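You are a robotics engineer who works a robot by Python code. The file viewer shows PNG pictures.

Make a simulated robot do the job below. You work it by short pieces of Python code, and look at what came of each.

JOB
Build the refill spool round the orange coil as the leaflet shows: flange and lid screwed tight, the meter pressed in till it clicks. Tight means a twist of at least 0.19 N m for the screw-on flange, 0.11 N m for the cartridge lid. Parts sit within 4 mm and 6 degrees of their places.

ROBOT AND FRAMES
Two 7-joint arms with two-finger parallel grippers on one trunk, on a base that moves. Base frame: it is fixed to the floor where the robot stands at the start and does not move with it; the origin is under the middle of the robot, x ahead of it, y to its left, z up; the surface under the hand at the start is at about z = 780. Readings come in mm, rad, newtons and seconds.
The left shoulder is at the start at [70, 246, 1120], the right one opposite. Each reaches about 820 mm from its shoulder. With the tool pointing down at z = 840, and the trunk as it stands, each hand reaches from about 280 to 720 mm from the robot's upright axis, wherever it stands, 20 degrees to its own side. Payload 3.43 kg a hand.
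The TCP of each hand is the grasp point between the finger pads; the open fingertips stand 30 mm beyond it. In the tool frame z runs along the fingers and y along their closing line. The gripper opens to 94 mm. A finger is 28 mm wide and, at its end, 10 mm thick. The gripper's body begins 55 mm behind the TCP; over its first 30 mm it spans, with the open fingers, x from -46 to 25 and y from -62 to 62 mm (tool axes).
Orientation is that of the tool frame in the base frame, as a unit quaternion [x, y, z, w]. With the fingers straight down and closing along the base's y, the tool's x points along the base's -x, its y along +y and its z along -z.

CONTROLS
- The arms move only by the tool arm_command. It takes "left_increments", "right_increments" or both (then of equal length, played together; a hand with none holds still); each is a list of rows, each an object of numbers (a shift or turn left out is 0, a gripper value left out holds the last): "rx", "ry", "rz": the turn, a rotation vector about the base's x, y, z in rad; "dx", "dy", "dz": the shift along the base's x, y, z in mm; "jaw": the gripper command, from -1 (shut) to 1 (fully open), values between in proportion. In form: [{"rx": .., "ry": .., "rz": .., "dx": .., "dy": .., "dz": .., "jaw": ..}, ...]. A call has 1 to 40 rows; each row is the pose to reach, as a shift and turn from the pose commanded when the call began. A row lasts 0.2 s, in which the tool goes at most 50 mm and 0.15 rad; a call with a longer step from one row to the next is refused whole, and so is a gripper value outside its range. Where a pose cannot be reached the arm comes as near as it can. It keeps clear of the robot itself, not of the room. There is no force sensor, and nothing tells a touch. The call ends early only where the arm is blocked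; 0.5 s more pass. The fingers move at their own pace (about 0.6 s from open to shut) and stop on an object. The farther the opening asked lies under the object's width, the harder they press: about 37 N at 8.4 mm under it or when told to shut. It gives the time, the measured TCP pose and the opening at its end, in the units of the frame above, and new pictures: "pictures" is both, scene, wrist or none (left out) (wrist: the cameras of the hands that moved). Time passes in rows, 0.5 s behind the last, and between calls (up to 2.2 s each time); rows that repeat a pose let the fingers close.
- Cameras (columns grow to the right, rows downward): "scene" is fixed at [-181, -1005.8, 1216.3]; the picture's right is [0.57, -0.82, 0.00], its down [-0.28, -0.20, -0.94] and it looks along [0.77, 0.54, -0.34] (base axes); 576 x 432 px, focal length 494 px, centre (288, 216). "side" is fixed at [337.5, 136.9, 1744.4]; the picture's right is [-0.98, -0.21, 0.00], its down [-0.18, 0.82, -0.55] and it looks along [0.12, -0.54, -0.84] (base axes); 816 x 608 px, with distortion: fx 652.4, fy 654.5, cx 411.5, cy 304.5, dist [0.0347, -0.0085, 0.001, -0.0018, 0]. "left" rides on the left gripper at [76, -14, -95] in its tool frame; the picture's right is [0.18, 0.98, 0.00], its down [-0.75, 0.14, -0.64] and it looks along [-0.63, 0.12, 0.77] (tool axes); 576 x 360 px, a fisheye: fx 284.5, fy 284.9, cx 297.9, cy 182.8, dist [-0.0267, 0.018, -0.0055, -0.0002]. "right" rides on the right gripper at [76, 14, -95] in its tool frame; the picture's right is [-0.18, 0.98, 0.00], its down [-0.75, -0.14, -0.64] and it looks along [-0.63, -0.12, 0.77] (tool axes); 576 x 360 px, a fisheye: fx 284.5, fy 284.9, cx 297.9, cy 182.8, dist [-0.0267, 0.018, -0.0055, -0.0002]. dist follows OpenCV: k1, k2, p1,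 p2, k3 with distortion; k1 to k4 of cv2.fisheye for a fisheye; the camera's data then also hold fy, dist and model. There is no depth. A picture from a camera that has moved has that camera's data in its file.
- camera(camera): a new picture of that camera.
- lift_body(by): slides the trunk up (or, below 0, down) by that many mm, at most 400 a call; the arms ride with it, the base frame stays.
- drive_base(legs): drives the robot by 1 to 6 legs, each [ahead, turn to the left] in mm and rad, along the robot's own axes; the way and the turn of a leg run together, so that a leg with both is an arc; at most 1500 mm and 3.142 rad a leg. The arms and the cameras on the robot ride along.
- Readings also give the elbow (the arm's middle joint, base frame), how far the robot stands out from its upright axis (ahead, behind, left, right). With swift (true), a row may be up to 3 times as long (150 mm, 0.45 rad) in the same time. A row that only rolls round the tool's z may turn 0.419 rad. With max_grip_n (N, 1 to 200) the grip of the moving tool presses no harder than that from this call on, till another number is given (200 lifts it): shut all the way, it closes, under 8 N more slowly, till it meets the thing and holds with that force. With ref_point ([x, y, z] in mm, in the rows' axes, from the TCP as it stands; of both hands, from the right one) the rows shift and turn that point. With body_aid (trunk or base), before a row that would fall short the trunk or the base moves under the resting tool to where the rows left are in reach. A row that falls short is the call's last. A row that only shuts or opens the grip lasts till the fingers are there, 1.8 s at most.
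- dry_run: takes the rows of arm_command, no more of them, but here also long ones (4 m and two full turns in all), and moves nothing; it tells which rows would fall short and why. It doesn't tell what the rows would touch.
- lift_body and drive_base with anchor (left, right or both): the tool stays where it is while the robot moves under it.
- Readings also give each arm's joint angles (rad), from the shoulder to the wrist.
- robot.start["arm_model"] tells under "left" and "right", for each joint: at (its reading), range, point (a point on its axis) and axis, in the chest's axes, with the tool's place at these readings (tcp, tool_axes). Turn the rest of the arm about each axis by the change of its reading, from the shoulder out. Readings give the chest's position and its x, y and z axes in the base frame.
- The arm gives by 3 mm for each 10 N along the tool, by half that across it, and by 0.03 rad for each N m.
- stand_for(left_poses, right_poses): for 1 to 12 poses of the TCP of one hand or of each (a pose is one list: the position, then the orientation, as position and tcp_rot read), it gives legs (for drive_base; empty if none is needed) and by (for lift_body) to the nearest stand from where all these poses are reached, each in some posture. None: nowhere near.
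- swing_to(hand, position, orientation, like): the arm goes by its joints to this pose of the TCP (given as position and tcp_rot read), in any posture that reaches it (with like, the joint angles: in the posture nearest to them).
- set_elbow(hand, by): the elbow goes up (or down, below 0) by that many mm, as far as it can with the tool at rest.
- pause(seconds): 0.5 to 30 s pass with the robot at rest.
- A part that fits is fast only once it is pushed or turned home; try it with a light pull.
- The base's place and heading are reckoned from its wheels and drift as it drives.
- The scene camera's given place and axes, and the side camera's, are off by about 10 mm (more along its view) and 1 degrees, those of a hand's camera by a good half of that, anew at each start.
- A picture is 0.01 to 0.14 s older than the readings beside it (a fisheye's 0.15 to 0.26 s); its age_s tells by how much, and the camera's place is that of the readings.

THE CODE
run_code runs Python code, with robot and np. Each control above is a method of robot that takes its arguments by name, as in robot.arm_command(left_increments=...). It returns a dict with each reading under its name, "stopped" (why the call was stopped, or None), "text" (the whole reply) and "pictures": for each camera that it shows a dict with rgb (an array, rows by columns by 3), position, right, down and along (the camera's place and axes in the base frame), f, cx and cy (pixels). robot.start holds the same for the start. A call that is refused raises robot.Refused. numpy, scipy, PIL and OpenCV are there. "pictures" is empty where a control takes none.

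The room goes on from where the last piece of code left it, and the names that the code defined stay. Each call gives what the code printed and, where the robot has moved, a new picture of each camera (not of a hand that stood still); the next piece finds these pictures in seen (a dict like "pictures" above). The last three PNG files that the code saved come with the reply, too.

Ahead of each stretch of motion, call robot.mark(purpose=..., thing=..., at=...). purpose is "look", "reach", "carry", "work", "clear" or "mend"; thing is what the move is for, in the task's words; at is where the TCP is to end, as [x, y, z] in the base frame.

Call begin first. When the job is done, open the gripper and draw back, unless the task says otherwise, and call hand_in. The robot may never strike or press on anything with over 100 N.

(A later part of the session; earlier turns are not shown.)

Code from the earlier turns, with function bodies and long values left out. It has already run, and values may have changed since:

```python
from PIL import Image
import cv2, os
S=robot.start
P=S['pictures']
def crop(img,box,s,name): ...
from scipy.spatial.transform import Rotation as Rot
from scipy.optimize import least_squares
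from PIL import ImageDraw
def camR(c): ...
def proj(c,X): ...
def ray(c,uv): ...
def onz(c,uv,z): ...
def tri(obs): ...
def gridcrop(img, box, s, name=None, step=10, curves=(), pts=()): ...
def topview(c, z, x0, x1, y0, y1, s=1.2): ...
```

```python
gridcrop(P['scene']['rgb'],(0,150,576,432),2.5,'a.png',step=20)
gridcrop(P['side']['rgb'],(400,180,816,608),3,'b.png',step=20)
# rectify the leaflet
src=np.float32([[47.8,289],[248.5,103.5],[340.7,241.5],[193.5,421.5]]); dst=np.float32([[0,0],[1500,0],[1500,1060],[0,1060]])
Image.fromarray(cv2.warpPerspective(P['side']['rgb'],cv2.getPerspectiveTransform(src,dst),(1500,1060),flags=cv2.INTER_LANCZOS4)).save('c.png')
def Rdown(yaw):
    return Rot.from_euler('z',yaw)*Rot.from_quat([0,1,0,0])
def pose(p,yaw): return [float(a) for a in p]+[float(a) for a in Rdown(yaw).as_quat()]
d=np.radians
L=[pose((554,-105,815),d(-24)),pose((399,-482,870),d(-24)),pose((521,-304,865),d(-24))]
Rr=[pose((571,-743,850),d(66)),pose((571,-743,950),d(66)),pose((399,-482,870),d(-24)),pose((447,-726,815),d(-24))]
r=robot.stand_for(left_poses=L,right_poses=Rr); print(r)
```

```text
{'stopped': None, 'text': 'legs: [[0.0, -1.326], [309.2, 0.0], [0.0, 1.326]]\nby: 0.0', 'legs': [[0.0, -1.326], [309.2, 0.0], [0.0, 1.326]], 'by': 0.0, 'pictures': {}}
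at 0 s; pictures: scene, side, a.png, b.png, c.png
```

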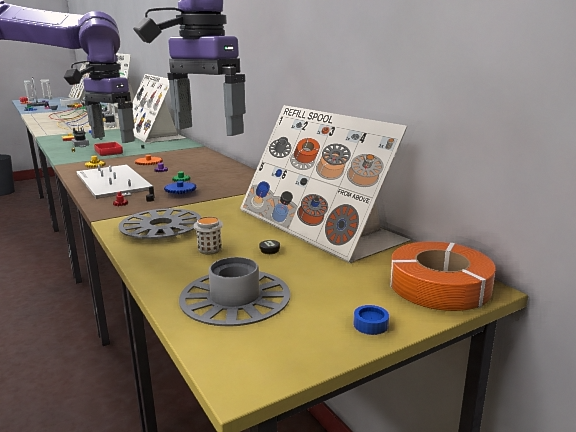

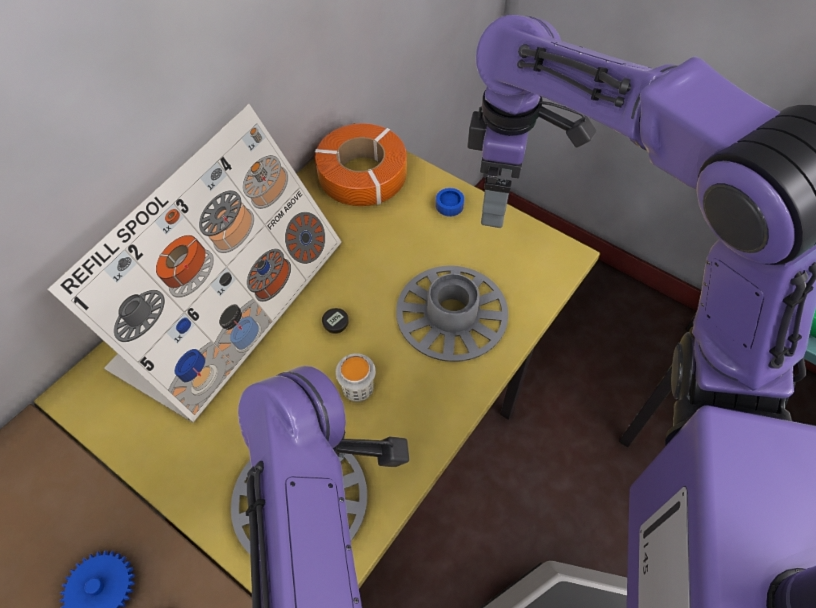

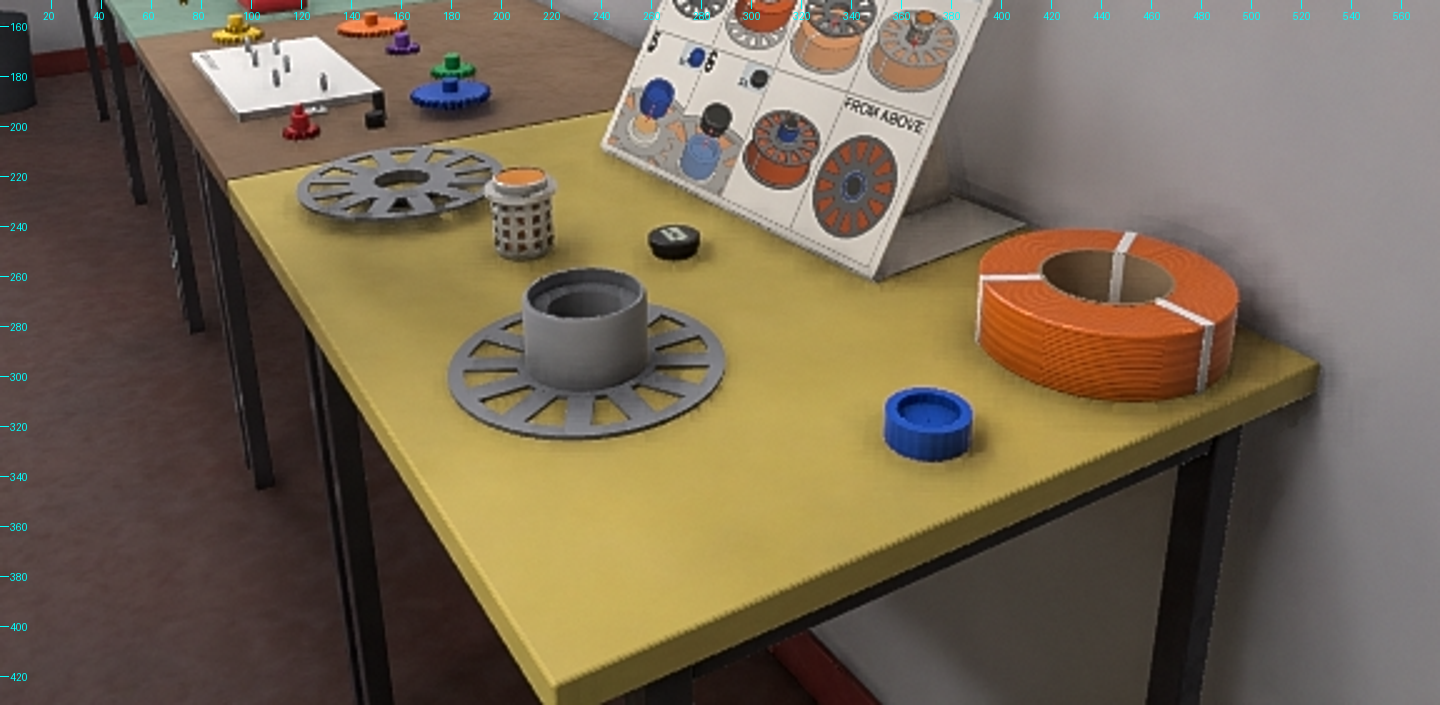

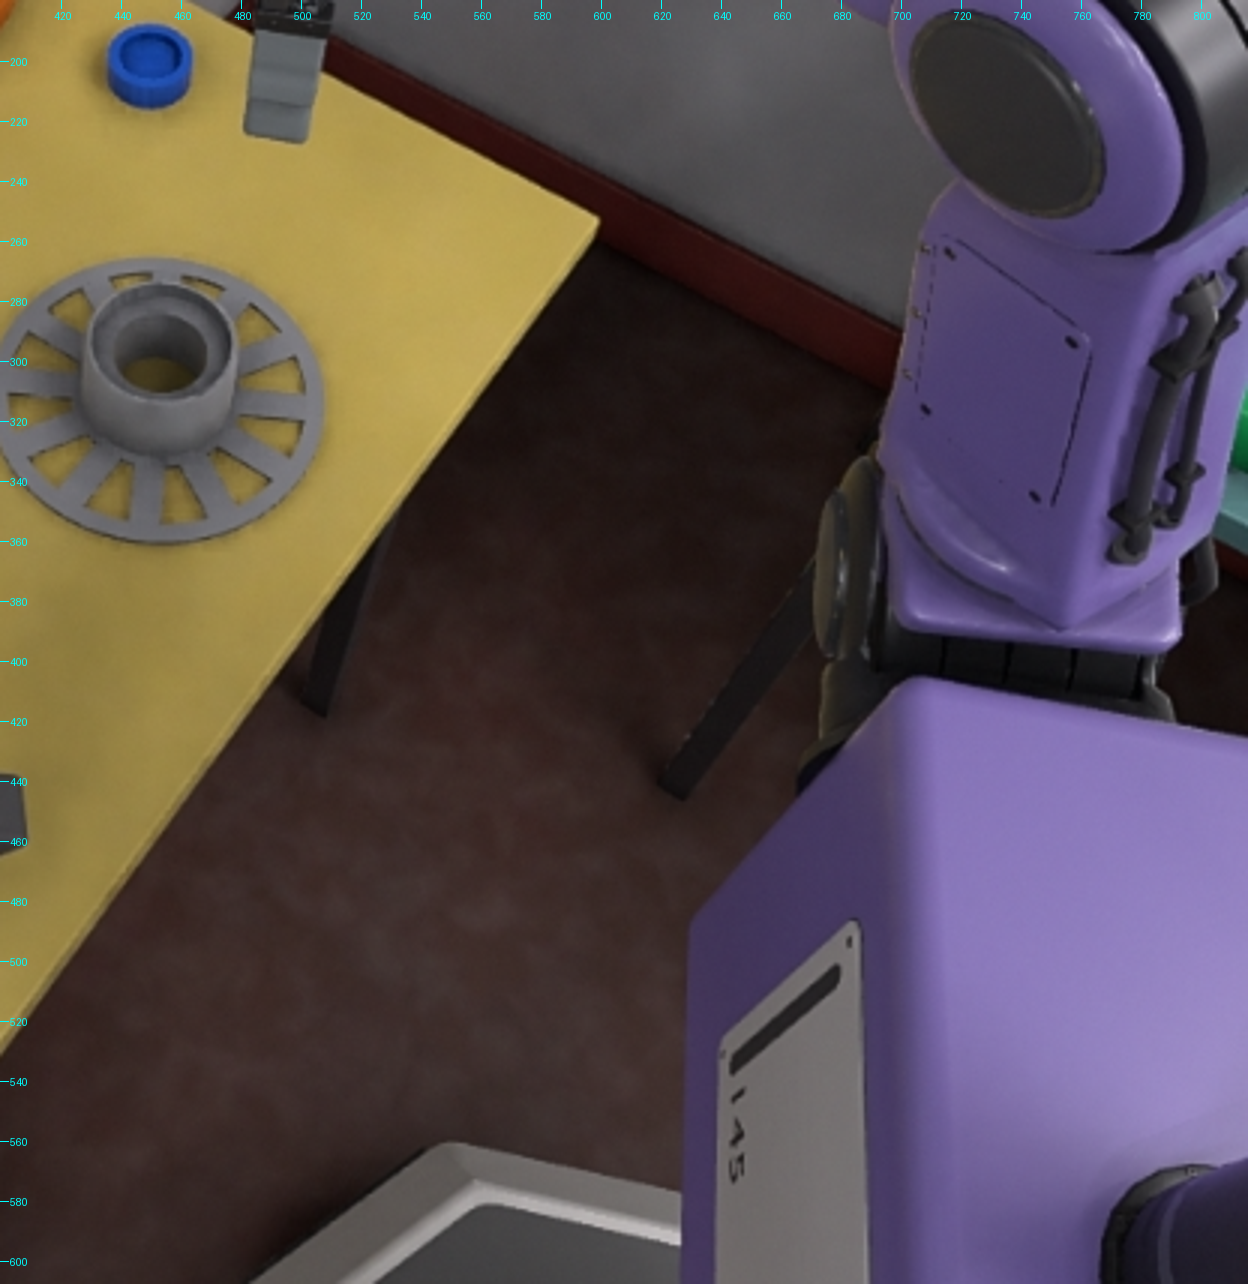

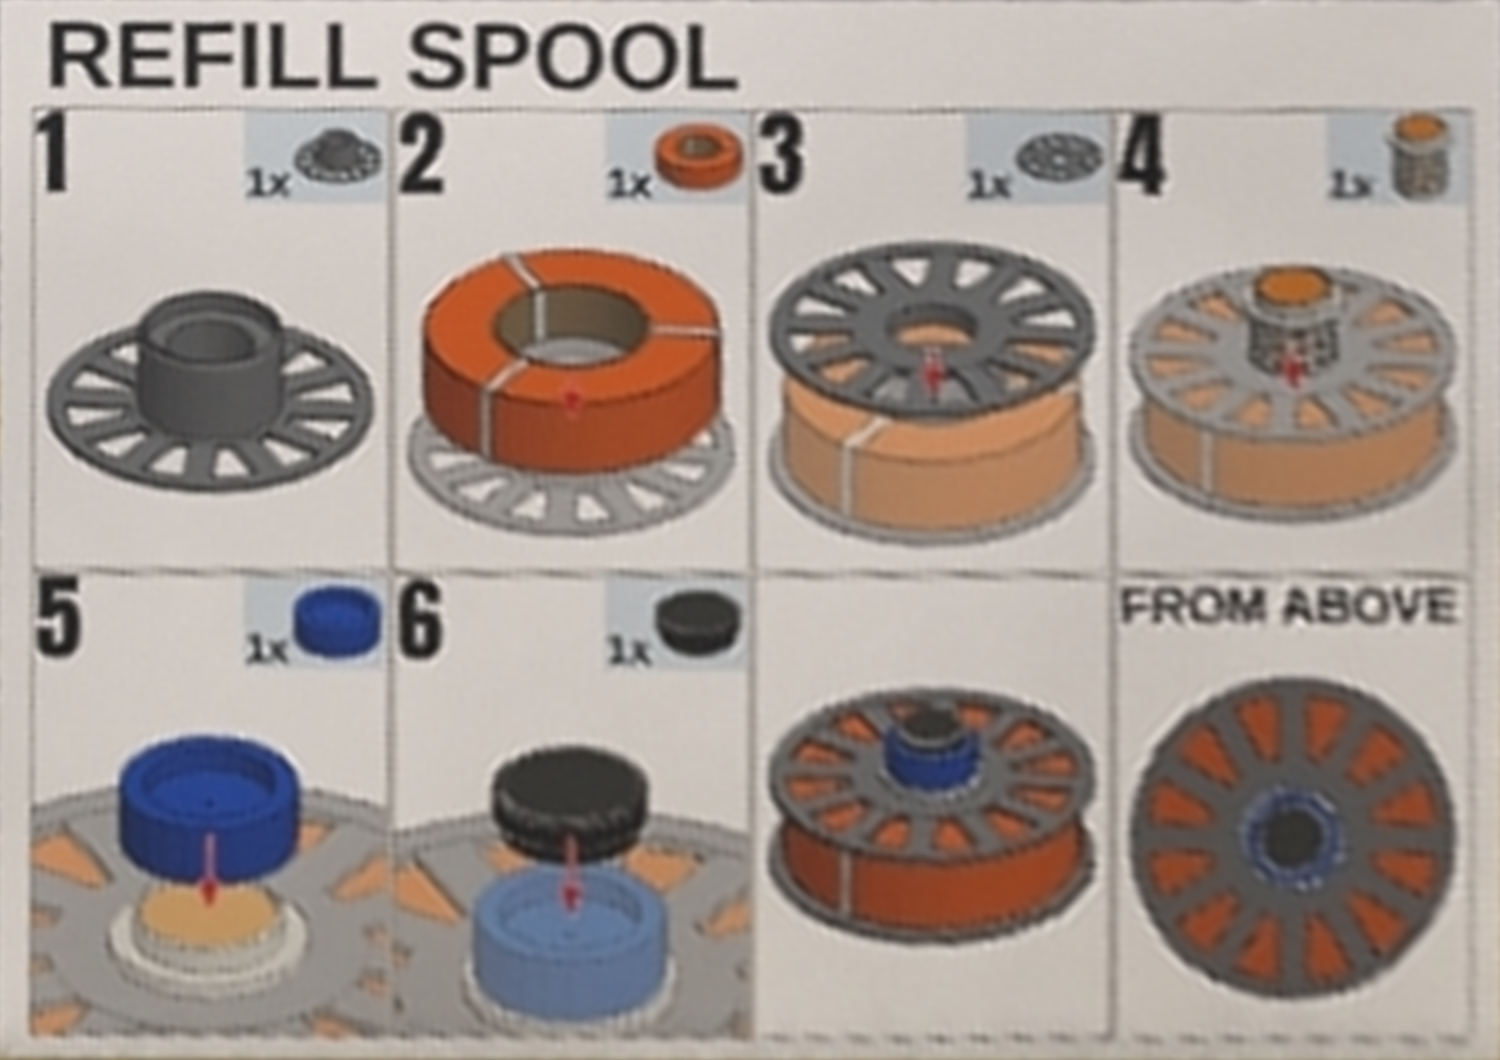

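```python
c=P['side']
print('yellow leg foot',onz(c,[(508,418),(500,414)],0))
print('other leg foot',onz(c,[(627,446),(619,441)],0))
print('teal edge',onz(c,[(807,351),(815,355)],760),onz(c,[(809,335)],780))
print('wall',onz(c,[(600,263),(695,310)],0))
for z in (150,200,250,300): print(z,onz(c,[(484,606),(545,561),(552,561),(625,577)],z)[:,:2].ravel())
print('table corner',onz(c,[(599,252.5),(400,527)],780))
for z in (800,900,1000,1100,1200,1300): print('chest',z,onz(c,[(630,485),(700,407)],z)[:,:2].ravel())
print(onz(P['scene'],[(222,424),(92,222),(528,296)],780))
print('left leg', onz(P['scene'],[(105,344)],0))
print('leaflet top', tri([(P['scene'],(284,105)),(P['side'],(47.8,289))]),tri([(P['scene'],(407,125)),(P['side'],(248.5,103.5))]), tri([(P['scene'],(350,262)),(P['side'],(340.7,241.5))]))
im=(np.clip((P['side']['rgb']/255.)**0.55,0,1)*255).astype(np.uint8)
gridcrop(im,(560,200,816,480),5,'a.png',step=20)
im=(np.clip((P['right']['rgb']/255.)**0.7,0,1)*255).astype(np.uint8)
gridcrop(im,(0,0,576,360),2.5,'b.png',step=20)
```

```text
yellow leg foot [[ 225.6 -658.5    0. ]
 [ 249.7 -665.9    0. ]]
other leg foot [[-109.2 -646.3    0. ]
 [ -87.  -656.3    0. ]]
teal edge [[-207.9 -543.1  760. ]
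 [-220.1 -537.9  760. ]] [[-203.6 -562.4  780. ]]
wall [[   -1.2 -1272.1     0. ]
 [ -304.1 -1148.      0. ]]
150 [ 229.8 -134.2  106.  -257.6   90.2 -261.   -75.3 -262.5]
200 [ 233.2 -125.7  113.3 -245.2   97.9 -248.5  -62.4 -250. ]
250 [ 236.5 -117.2  120.5 -232.8  105.7 -236.1  -49.4 -237.4]
300 [ 239.9 -108.7  127.8 -220.4  113.5 -223.6  -36.5 -224.9]
table corner [[ 153.4 -666.2  780. ]
 [ 406.  -103.6  780. ]]
chest 800 [  89.6 -227.9  -13.2 -376. ]
chest 900 [ 115.9 -189.3   23.9 -321.7]
chest 1000 [ 142.1 -150.7   61.1 -267.4]
chest 1100 [ 168.4 -112.    98.2 -213.1]
chest 1200 [ 194.6  -73.4  135.3 -158.8]
chest 1300 [ 220.9  -34.8  172.5 -104.5]
[[ 157.5 -672.8  780. ]
 [ 478.7   49.   780. ]
 [ 699.3 -910.5  780. ]]
left leg [[820.1 630.    0. ]]
leaflet top (array([ 898.4, -237.5, 1041.8]), [array([-0.,  0.]), array([-0. , -0.1])]) (array([ 768.9, -631.1, 1044.9]), [array([-0.5,  0.6]), array([-0.3, -1. ])]) (array([ 630.5, -588.8,  784.4]), [array([-0.7,  0.6]), array([-0.5, -0.9])])
at 0 s; pictures: a.png, b.png
```

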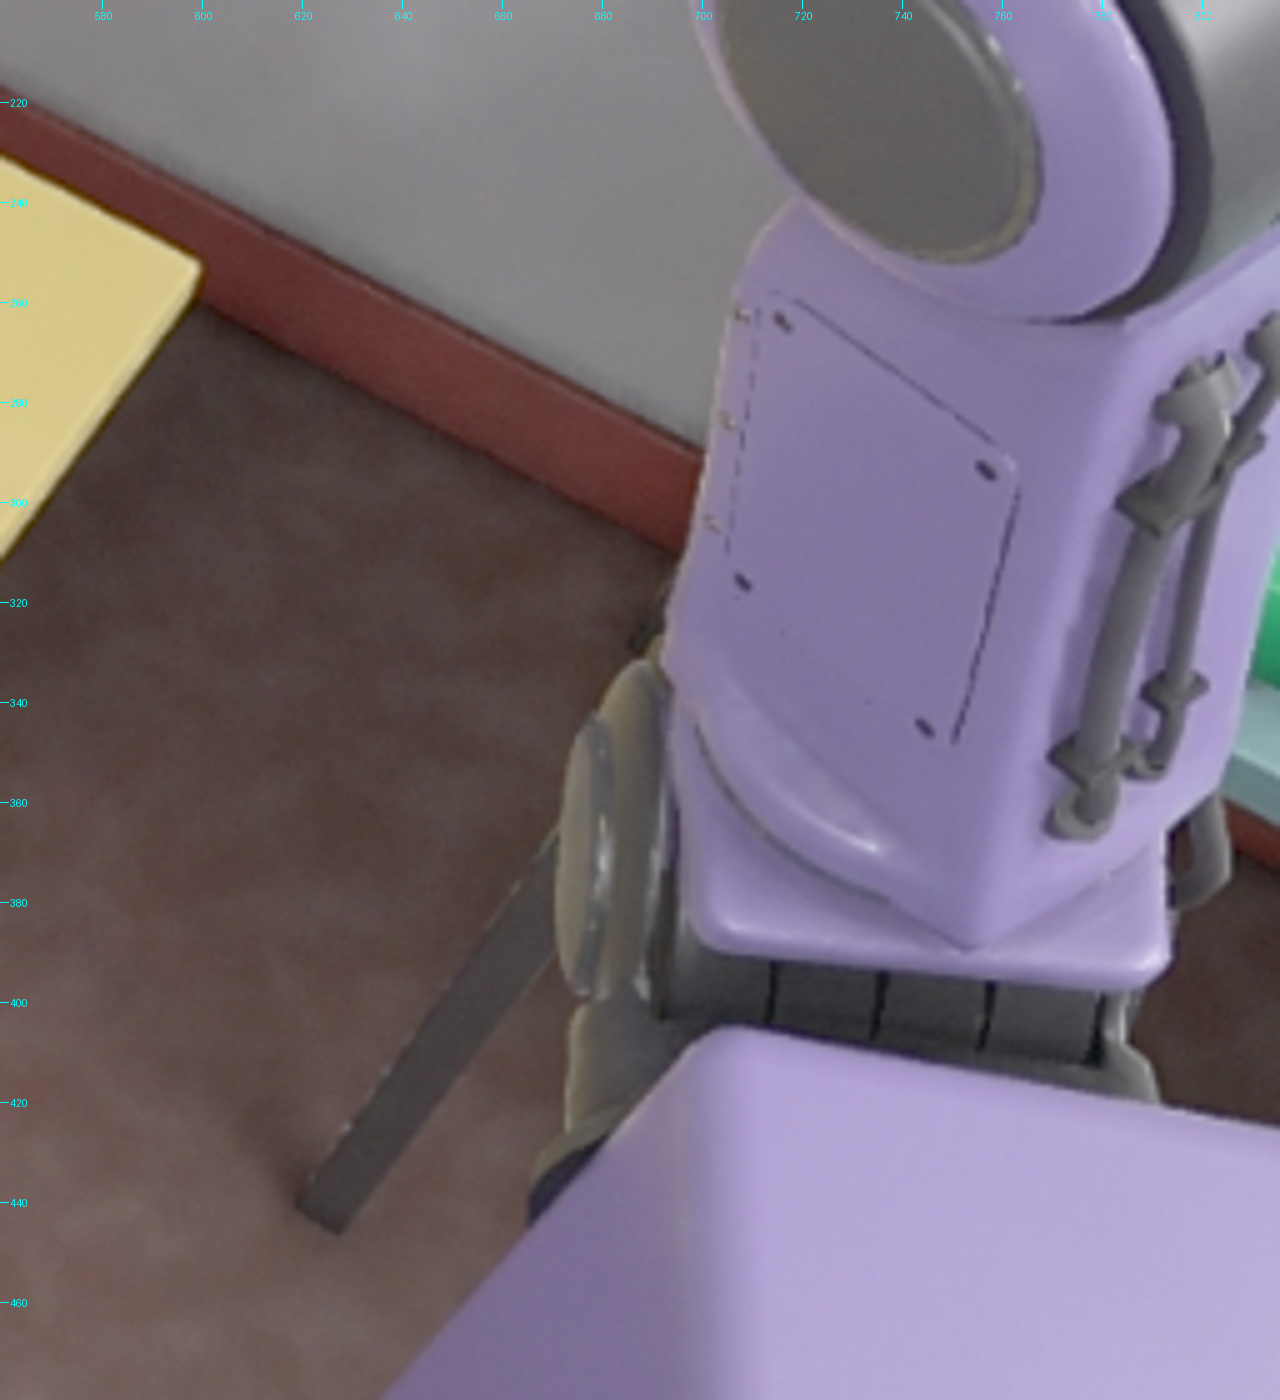

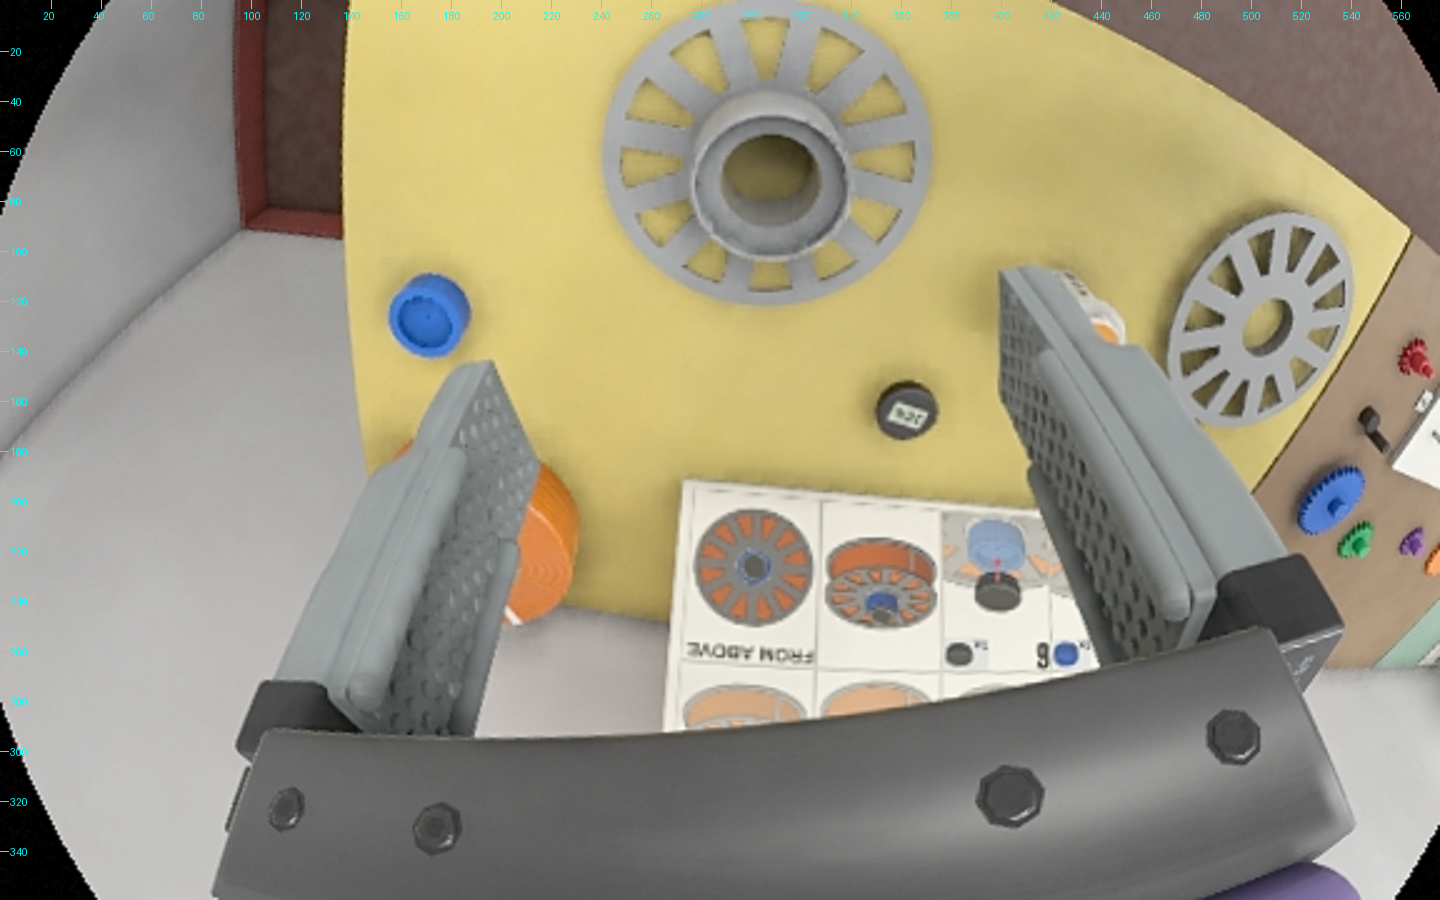

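```python
from scipy.ndimage import map_coordinates, gaussian_filter
import copy
MOUNT={}  # nominal camera place in tool frame
def toolpose(r,h): return np.array(r[h+'_position'],float),Rot.from_quat(r[h+'_tcp_rot'])
for h in('left','right'):
    p,R=toolpose(S,h); print(h,R.inv().apply(P[h]['position']-p),np.round(camR(P[h])@R.as_matrix(),4).tolist())
PAR={}; PRI={}
def par(n,v,sig=None):
    PAR[n]=float(v); PRI[n]=(float(v),sig)
for cam,(sp,sr) in dict(scene=(10,.015),side=(10,.015),left=(5,.009),right=(5,.009)).items():
    for i in range(3): par(f'{cam}.t{i}',0,sp*(1.5 if i==2 else 1)); par(f'{cam}.r{i}',0,sr)
VIEWS={}
def addview(name,cam,pic,stand=0):
    VIEWS[name]=dict(cam=cam,pic=pic,stand=stand,sm=gaussian_filter(pic['rgb'].astype(float),(0.5,0.5,0)))
    if cam in('left','right'):
        for i in range(3): par(f'{name}.t{i}',0,0.3); par(f'{name}.r{i}',0,0.001)
def corr(pic,cam,Q=None,name=None,stand=None):
    Q=Q or PAR; c=dict(pic); M=camR(pic)
    t=np.array([Q[f'{cam}.t{i}'] for i in range(3)]); r=np.array([Q[f'{cam}.r{i}'] for i in range(3)])
    if name and f'{name}.t0' in Q:
        t=t+[Q[f'{name}.t{i}'] for i in range(3)]; r=r+[Q[f'{name}.r{i}'] for i in range(3)]
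    pos=np.array(pic['position'])+t@M; M=Rot.from_rotvec(r).as_matrix().T@M
    if stand is not None and cam in('left','right') and f'st{stand}.x' in Q:
        Rz=Rot.from_euler('z',Q[f'st{stand}.a']).as_matrix(); pos=Rz@pos+[Q[f'st{stand}.x'],Q[f'st{stand}.y'],0]; M=M@Rz.T
    c['position']=pos; c['right'],c['down'],c['along']=M; return c
def vcam(name,Q=None):
    v=VIEWS[name]; return corr(v['pic'],v['cam'],Q,name,v['stand'])
CIRC={}
def cval(cn,Q=None):
    Q=Q or PAR; o,zs,r=CIRC[cn]; return Q[o+'.x'],Q[o+'.y'],sum((-Q[z[1:]] if z[0]=='-' else Q[z]) for z in zs),Q[r]
def cpts(cv,ang): x,y,z,r=cv; return np.c_[x+r*np.cos(ang),y+r*np.sin(ang),np.full(len(ang),z)]
par('tab',780,5)
for n,(x,y) in dict(hub=(399,-482),fl=(554,-105),cart=(521,-304),lid=(447,-726),met=(590,-413),coil=(635,-771)).items(): par(n+'.x',x,20); par(n+'.y',y,20)
for n,v in dict(Rf=100,tf=3,Rh=44.5,Rhi=41.5,Hh=60,Hl=50,Rb=27.5,Hf=15,Rb2=27.5,Rneck=23,Hc=67,Rcol=31,Hcol=59,Rbody=26,Rlid=29,Hlid=24,Rrec=22,Rmet=23,Hmet=16,Rco=94,Rci=47,Hco=57).items(): par(n,v,5)
CIRC.update(hub_rim=('hub',['tab','tf'],'Rf'),hub_rim0=('hub',['tab'],'Rf'),hub_top=('hub',['tab','Hh'],'Rh'),hub_topi=('hub',['tab','Hh'],'Rhi'),hub_ledge=('hub',['tab','Hl'],'Rb'),hub_bore0=('hub',['tab'],'Rb'),
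 fl_rim=('fl',['tab','Hf'],'Rf'),fl_rim0=('fl',['tab','Hf','-tf'],'Rf'),fl_hole=('fl',['tab','Hf'],'Rb2'),fl_hole0=('fl',['tab'],'Rb2'),
 cart_top=('cart',['tab','Hc'],'Rneck'),cart_col=('cart',['tab','Hcol'],'Rcol'),cart_bot=('cart',['tab'],'Rbody'),
 lid_top=('lid',['tab','Hlid'],'Rlid'),lid_bot=('lid',['tab'],'Rlid'),lid_rec=('lid',['tab','Hlid'],'Rrec'),
 met_top=('met',['tab','Hmet'],'Rmet'),coil_top=('coil',['tab','Hco'],'Rco'),coil_in=('coil',['tab','Hco'],'Rci'),coil_bot=('coil',['tab'],'Rco'),coil_in0=('coil',['tab'],'Rci'))
def edgepts(c,sm,cv,arc='all',w=3,thr=6,n=None,mask=None):
    x,y,z,r=cv; a0=np.arctan2(c['position'][1]-y,c['position'][0]-x)
    if arc=='all': lo,hi=0,2*np.pi
    elif arc=='near': lo,hi=a0-1.15,a0+1.15
    elif arc=='far': lo,hi=a0+np.pi-1.4,a0+np.pi+1.4
    else: lo,hi=np.radians(arc[0]),np.radians(arc[1])
    uv=proj(c,cpts(cv,np.linspace(lo,hi,60))); L=np.linalg.norm(np.diff(uv,axis=0),axis=1).sum()
    ang=np.linspace(lo,hi,n or int(np.clip(L/3,10,70)),endpoint=False)
    uv=proj(c,cpts(cv,ang)); t=proj(c,cpts(cv,ang+1e-3))-uv; t/=np.linalg.norm(t,axis=1)[:,None]; nn=np.c_[t[:,1],-t[:,0]]
    s=np.arange(-w-1,w+1.01,.25); out=[]; H,W=sm.shape[:2]
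    for p,nv,tv in zip(uv,nn,t):
        if not(4<p[0]<W-5 and 4<p[1]<H-5): continue
        if mask is not None and mask[int(p[1]),int(p[0])]: continue
        prof=0
        for o in(-1,0,1):
            q=p+o*tv+s[:,None]*nv; prof=prof+np.stack([map_coordinates(sm[...,k],[q[:,1],q[:,0]],order=1,mode='nearest') for k in range(3)],1)/3
        g=np.linalg.norm(prof[4:]-prof[:-4],axis=1); ss=s[2:-2]; i=np.argmax(g*np.exp(-(ss/(2*w))**2))
        if g[i]<thr or i<2 or i>len(g)-3: continue
        j=slice(max(i-3,0),i+4); ww=np.maximum(g[j]-.6*g[i],0); out.append(p+nv*(ss[j]@ww/ww.sum()))
    return np.array(out).reshape(-1,2)
def cres(c,cv,uv):
    x,y,z,r=cv; X=onz(c,uv,z); a=np.arctan2(X[:,1]-y,X[:,0]-x)
    p=proj(c,cpts(cv,a)); t=proj(c,cpts(cv,a+1e-3))-p; t/=np.linalg.norm(t,axis=1)[:,None]
    return (uv-p)[:,0]*t[:,1]-(uv-p)[:,1]*t[:,0]
EOBS={}; POBS=[]; XRES=[]; MASK={}
def measure(view,cn,arc='all',w=3,thr=6,key=''):
    EOBS[(view,cn,key)]=dict(arc=arc,thr=thr,uv=edgepts(vcam(view),VIEWS[view]['sm'],cval(cn),arc,w,thr,mask=MASK.get(view)))
def remeasure(w=1.5,views=None):
    for (v,cn,k),o in list(EOBS.items()):
        if views is None or v in views: measure(v,cn,o['arc'],w,o['thr'],k)
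def resid(Q):
    cams={v:vcam(v,Q) for v in VIEWS}; out=[]
    for (v,cn,k),o in EOBS.items():
        if len(o['uv']):
            e=cres(cams[v],cval(cn,Q),o['uv'])/.4; e=np.sign(e)*np.sqrt(2*np.log1p(e*e/2)); out.append(e*min(1,np.sqrt(12/len(e))))
    for v,pn,uv,sg in POBS:
        X=pn(Q) if callable(pn) else [Q[pn+'.x'],Q[pn+'.y'],Q[pn+'.z']]
        out.append((proj(cams[v],X)[0]-uv)/sg)
    for f in XRES: out.append(np.atleast_1d(f(Q,cams)))
    out.append([(Q[n]-m)/s for n,(m,s) in PRI.items() if s]); return np.concatenate(out)
SIG={}
def solve(free=None,nfev=15):
    names=[n for n in PAR if free is None or free(n)]
    sc=np.array([PRI[n][1] or 1 for n in names]); x0=np.array([PAR[n] for n in names])/sc
    def f(x): Q=dict(PAR); Q.update(zip(names,x*sc)); return resid(Q)
    r=least_squares(f,x0,max_nfev=nfev,diff_step=None,method='trf'); PAR.update(zip(names,r.x*sc))
    SIG.update(zip(names,np.sqrt(np.diag(np.linalg.pinv(r.jac.T@r.jac)))*sc)); return r.cost
def show(view,box,s,name,cns=None):
    c=vcam(view); ks=[k for k in EOBS if k[0]==view]
    cv=[np.vstack([proj(c,cpts(cval(k),np.linspace(0,6.283,90))) for k in (cns or set(k[1] for k in ks))]), np.vstack([EOBS[k]['uv'] for k in ks]+[np.zeros((0,2))])]
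    gridcrop(VIEWS[view]['pic']['rgb'],box,s,name,step=20,curves=cv)
def report(f=lambda n:True): print(', '.join(f"{n}={PAR[n]*(1000 if '.r' in n or '.a' in n else 1):.1f}±{SIG.get(n,0)*(1000 if '.r' in n or '.a' in n else 1):.1f}" for n in PAR if f(n)))
for k in P: addview(k+'0',k,P[k])
ctr=lambda o,h:(lambda Q:[Q[o+'.x'],Q[o+'.y'],Q['tab']+Q[h]])
POBS[:]=[('scene0',ctr('met','Hmet'),(269.3,243),1),('side0',ctr('met','Hmet'),(334.8,318.8),1),('right0',ctr('met','Hmet'),(362.3,165),1),('left0',ctr('met','Hmet'),(68,100),1.5),
('scene0',ctr('cart','Hc'),(207.3,220),1),('side0',ctr('cart','Hc'),(355,368),1),('left0',ctr('cart','Hc'),(95.5,72),1),
('scene0',ctr('hub','Hh'),(233.3,266.7),1),('side0',ctr('hub','Hh'),(453,293),1),('right0',ctr('hub','Hh'),(307.5,74.5),1),
('scene0',ctr('fl','Hf'),(160.3,221),1),('left0',ctr('fl','Hf'),(252.5,95),1),('right0',ctr('fl','Hf'),(507.5,130),1.5),
('scene0',ctr('lid','Hlid'),(371.5,313.5),1),('side0',ctr('lid','Hlid'),(449.5,198),1),('right0',ctr('lid','Hlid'),(169.5,128.5),1),
('scene0',ctr('coil','Hco'),(443,260),1),('side0',ctr('coil','Hco'),(361,153.5),1)]
print(solve()); report(lambda n:'0.' not in n)
show('scene0',(110,195,510,345),3.7,'a.png',list(CIRC)); show('side0',(220,110,520,570),3,'b.png',list(CIRC)); show('right0',(140,0,560,200),3.5,'c.png',list(CIRC))
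```

```text
left [ 77.1 -13.5 -94.1] [[0.181, 0.9835, 0.0016], [-0.7547, 0.1399, -0.641], [-0.6306, 0.1149, 0.7676]]
right [ 75.2  14.8 -96. ] [[-0.184, 0.9829, -0.0016], [-0.7537, -0.1421, -0.6416], [-0.6309, -0.1168, 0.767]]
2.9578925254676505
scene.t0=-0.3±7.1, scene.r0=0.9±7.8, scene.t1=0.2±7.5, scene.r1=-2.7±6.9, scene.t2=-4.0±10.2, scene.r2=4.8±8.2, side.t0=0.5±8.1, side.r0=3.6±7.2, side.t1=1.9±8.0, side.r1=2.2±7.7, side.t2=-8.1±11.0, side.r2=-1.8±8.7, left.t0=-0.5±4.2, left.r0=-1.5±8.3, left.t1=2.4±4.0, left.r1=-0.1±7.8, left.t2=-3.9±5.5, left.r2=-5.9±7.4, right.t0=0.1±3.9, right.r0=3.4±7.5, right.t1=-2.7±3.8, right.r1=-3.4±6.7, right.t2=9.5±4.9, right.r2=1.6±6.1, tab=781.5±4.0, hub.x=395.8±4.1, hub.y=-482.2±3.9, fl.x=555.3±4.9, fl.y=-107.5±4.3, cart.x=519.0±4.3, cart.y=-303.8±4.2, lid.x=444.4±4.7, lid.y=-724.6±5.1, met.x=587.9±4.7, met.y=-414.6±4.1, coil.x=631.8±5.9, coil.y=-771.9±5.9, Rf=100.0±5.0, tf=3.0±5.0, Rh=44.5±5.0, Rhi=41.5±5.0, Hh=58.5±2.6, Hl=50.0±5.0, Rb=27.5±5.0, Hf=14.8±3.7, Rb2=27.5±5.0, Rneck=23.0±5.0, Hc=68.8±2.7, Rcol=31.0±5.0, Hcol=59.0±5.0, Rbody=26.0±5.0, Rlid=29.0±5.0, Hlid=24.0±2.9, Rrec=22.0±5.0, Rmet=23.0±5.0, Hmet=17.9±2.6, Rco=94.0±5.0, Rci=47.0±5.0, Hco=56.6±3.3
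at 0 s; pictures: a.png, b.png, c.png
```

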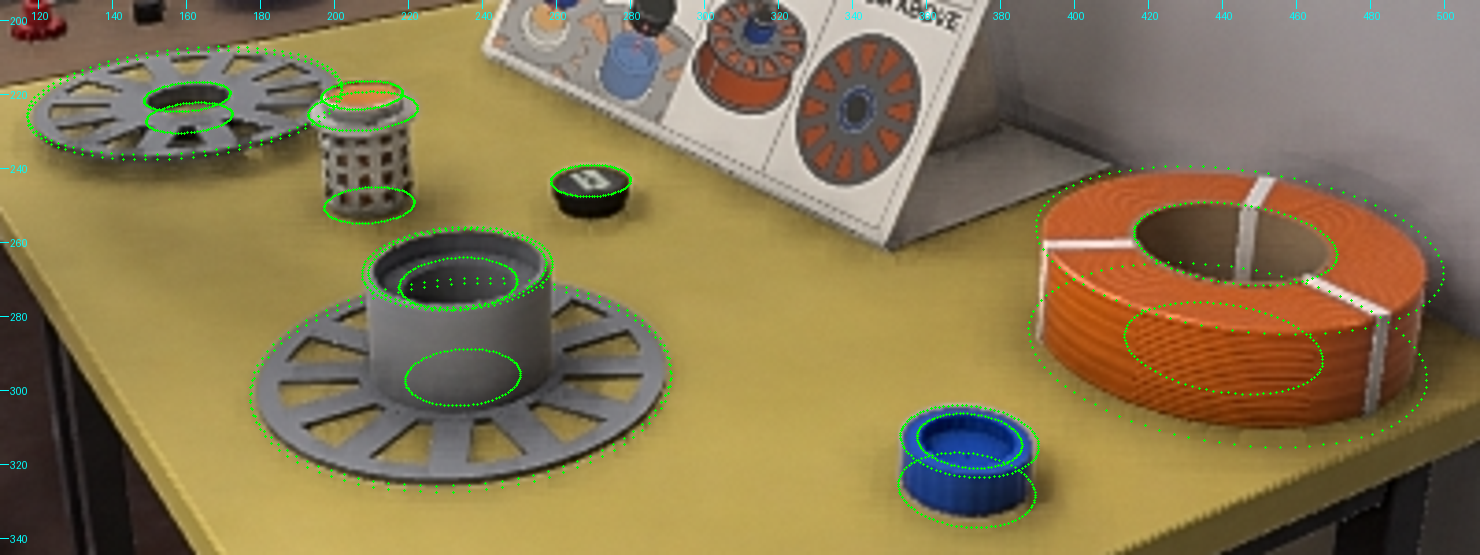

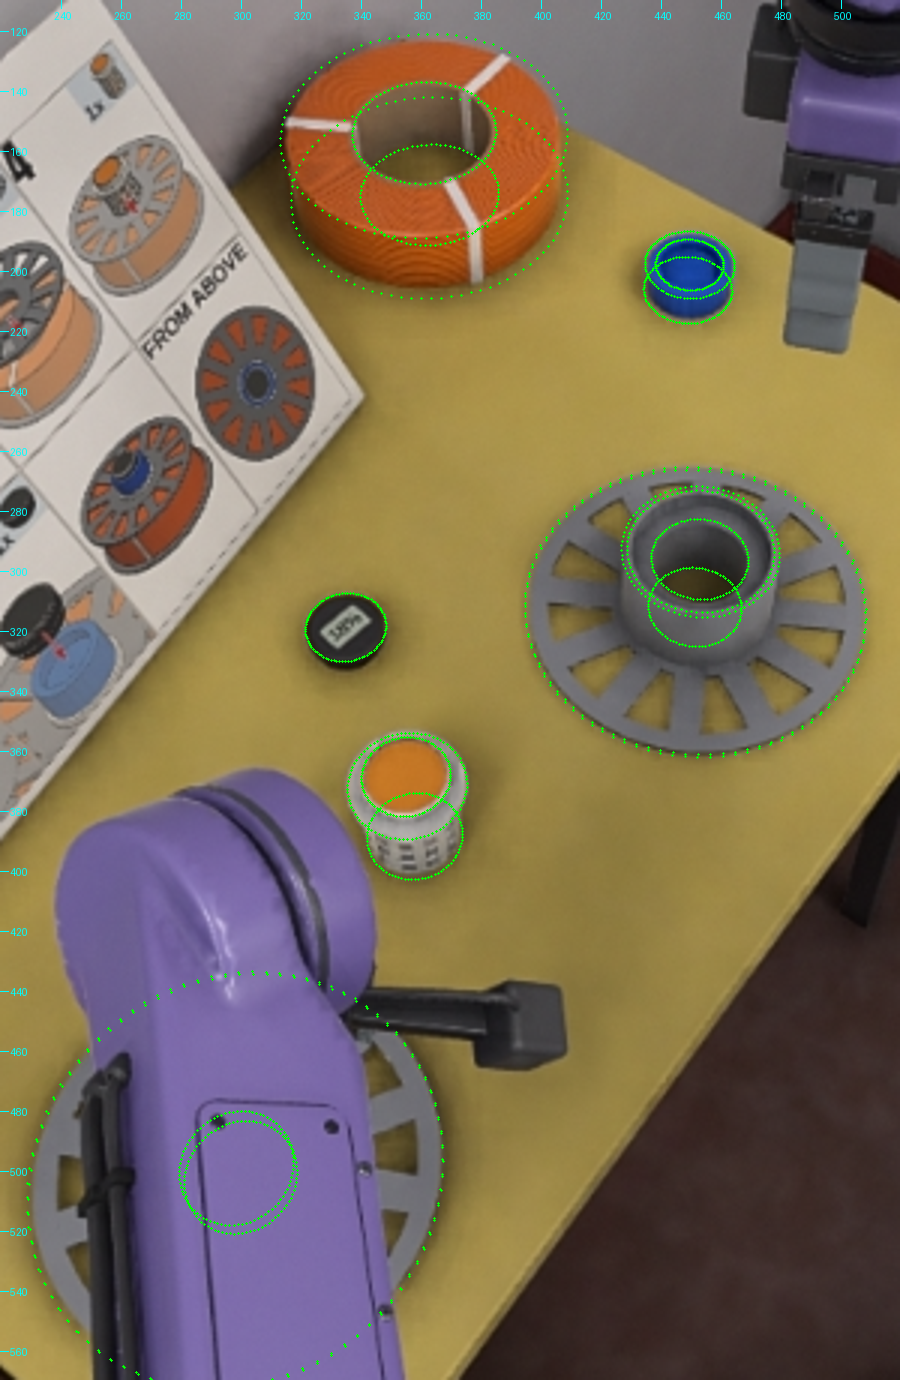

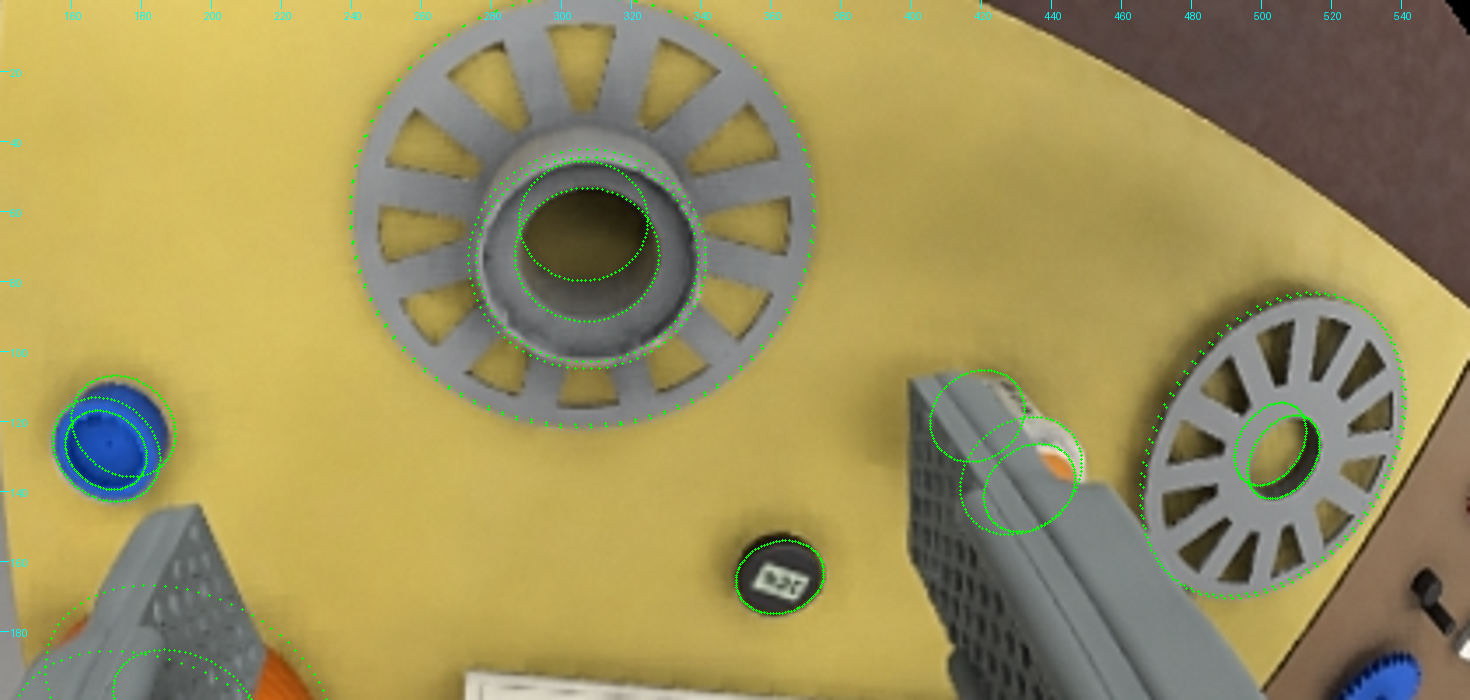

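```python
PAR.update(Rf=98,Rh=42.5,Rhi=40,Rco=89,Rci=45,Rlid=27.5,Rrec=20.5,Rb=26.5,Rb2=26.5,Hco=54,Hlid=22,Hh=57,Hl=47,Hc=67,Hcol=58,Hmet=16,Hf=13,tab=783,Rbody=25,Rcol=30,Rneck=21.5)
def pmask(shape,polys):
    m=np.zeros(shape[:2],np.uint8)
    for p in polys: cv2.fillPoly(m,[np.int32(p)],1)
    return cv2.dilate(m,np.ones((7,7),np.uint8))>0
FR=[[(197,143),(183,146),(165,178),(147,189),(100,275),(85,359),(190,359),(190,295),(215,185)],[(399,107),(416,106),(446,137),(457,138),(510,222),(545,250),(545,359),(440,359),(440,265),(399,158)]]
FL=[[(211,102),(195,99),(176,126),(161,128),(120,198),(100,202),(85,300),(188,300),(188,228),(210,148)]]
MASK['right0']=pmask((360,576),FR); MASK['left0']=pmask((360,576),FL)
MASK['side0']=pmask((608,816),[[(238,400),(290,365),(345,395),(345,437),(410,437),(410,466),(345,462),(358,607),(250,607)]])
MASK['scene0']=pmask((432,576),[[(195,217),(222,217),(222,252),(195,252)],[(208,262),(259,262),(259,290),(208,290)]])
def M0(v,lst,w=3):
    for it in lst:
        if isinstance(it,str): it=(it,'all')
        measure(v,it[0],it[1],w,key=str(it[1]))
M0('right0',['hub_rim',('hub_top','far'),('hub_topi','near'),'hub_ledge',('hub_bore0','far'),('fl_rim','far'),('fl_rim0','near'),'fl_hole',('fl_hole0','far'),('lid_top','far'),('lid_bot','near'),('met_top','far')])
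M0('left0',['fl_rim','fl_hole',('fl_hole0','far'),'cart_top',('cart_bot','near'),('met_top','far'),('hub_rim0',(0,80))])
M0('side0',[('hub_rim','far'),('hub_rim0','near'),('hub_topi','near'),'hub_ledge',('hub_bore0','far'),'fl_rim','cart_top',('cart_bot','near'),('met_top','far'),('lid_top','far'),('lid_bot','near'),('coil_top','far'),'coil_in',('coil_bot','near'),('coil_in0','far')])
M0('scene0',[('hub_rim','far'),('hub_rim0','near'),('fl_rim','far'),('fl_rim0','near'),'fl_hole',('met_top','far'),('lid_top','far'),('lid_bot','near'),('coil_top','far'),'coil_in',('coil_bot','near')])
print(solve()); remeasure(2); print(solve()); report(lambda n:'0.' not in n)
gridcrop(P['right']['rgb'],(140,120,240,230),10,'a.png'); gridcrop(P['right']['rgb'],(380,90,480,200),10,'b.png'); 
a=gridcrop(P['left']['rgb'],(150,85,230,190),9); b=gridcrop(P['left']['rgb'],(365,120,445,225),9)
def hcat(ims,name):
    W=sum(i.width for i in ims); H=max(i.height for i in ims); o=Image.new('RGB',(W,H)); x=0
    for i in ims: o.paste(i,(x,0)); x+=i.width
    o.save(name)
hcat([a,b],'c.png')
def tool2cam(h,pts,r=S,c=None):
    p,R=toolpose(r,h); return proj(c,p+R.apply(pts))
for h in('left','right'):
    pts=[(14,-47,30),(-14,-47,30),(14,47,30),(-14,47,30)]
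    print(h,tool2cam(h,pts,S,P[h]).ravel(),tool2cam(h,pts,S,vcam(h+'0')).ravel())
```

```text
239.1774205647401
165.3303570549253
scene.t0=-2.5±5.2, scene.r0=5.4±1.7, scene.t1=3.8±3.5, scene.r1=0.6±4.5, scene.t2=-9.9±7.6, scene.r2=8.2±1.9, side.t0=-3.3±4.4, side.r0=0.4±1.9, side.t1=0.3±3.6, side.r1=2.9±3.2, side.t2=-16.6±7.3, side.r2=0.5±4.1, left.t0=0.8±3.6, left.r0=-6.3±3.4, left.t1=2.9±3.2, left.r1=5.3±3.8, left.t2=-3.2±3.7, left.r2=-8.7±3.8, right.t0=-2.5±3.3, right.r0=0.5±2.7, right.t1=-4.5±3.1, right.r1=3.5±3.3, right.t2=11.1±3.8, right.r2=7.9±3.7, tab=782.7±3.7, hub.x=397.3±3.5, hub.y=-480.7±3.3, fl.x=558.8±3.9, fl.y=-104.1±3.6, cart.x=523.1±3.6, cart.y=-301.3±3.3, lid.x=445.5±3.9, lid.y=-724.0±4.3, met.x=592.2±3.8, met.y=-412.7±3.4, coil.x=635.9±4.4, coil.y=-771.6±4.8, Rf=99.1±0.8, tf=1.8±0.3, Rh=40.1±0.5, Rhi=40.1±0.4, Hh=54.9±0.9, Hl=42.9±0.6, Rb=27.1±0.2, Hf=14.5±0.4, Rb2=26.9±0.2, Rneck=21.7±0.2, Hc=67.4±1.2, Rcol=31.0±5.0, Hcol=59.0±5.0, Rbody=24.3±0.8, Rlid=27.6±0.3, Hlid=20.3±0.5, Rrec=22.0±5.0, Rmet=22.3±0.4, Hmet=14.9±0.6, Rco=88.8±0.7, Rci=45.2±0.4, Hco=52.9±0.6
left [208.  108.2 207.6 154.4 390.1 138.  373.  178.8] [208.  101.7 206.9 147.2 385.6 132.5 368.8 172.7]
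right [203.7 133.6 220.9 174.5 384.6 103.  385.6 149.5] [199.6 139.6 218.9 183.  395.7 105.7 395.6 155.3]
at 0 s; pictures: a.png, b.png, c.png
```

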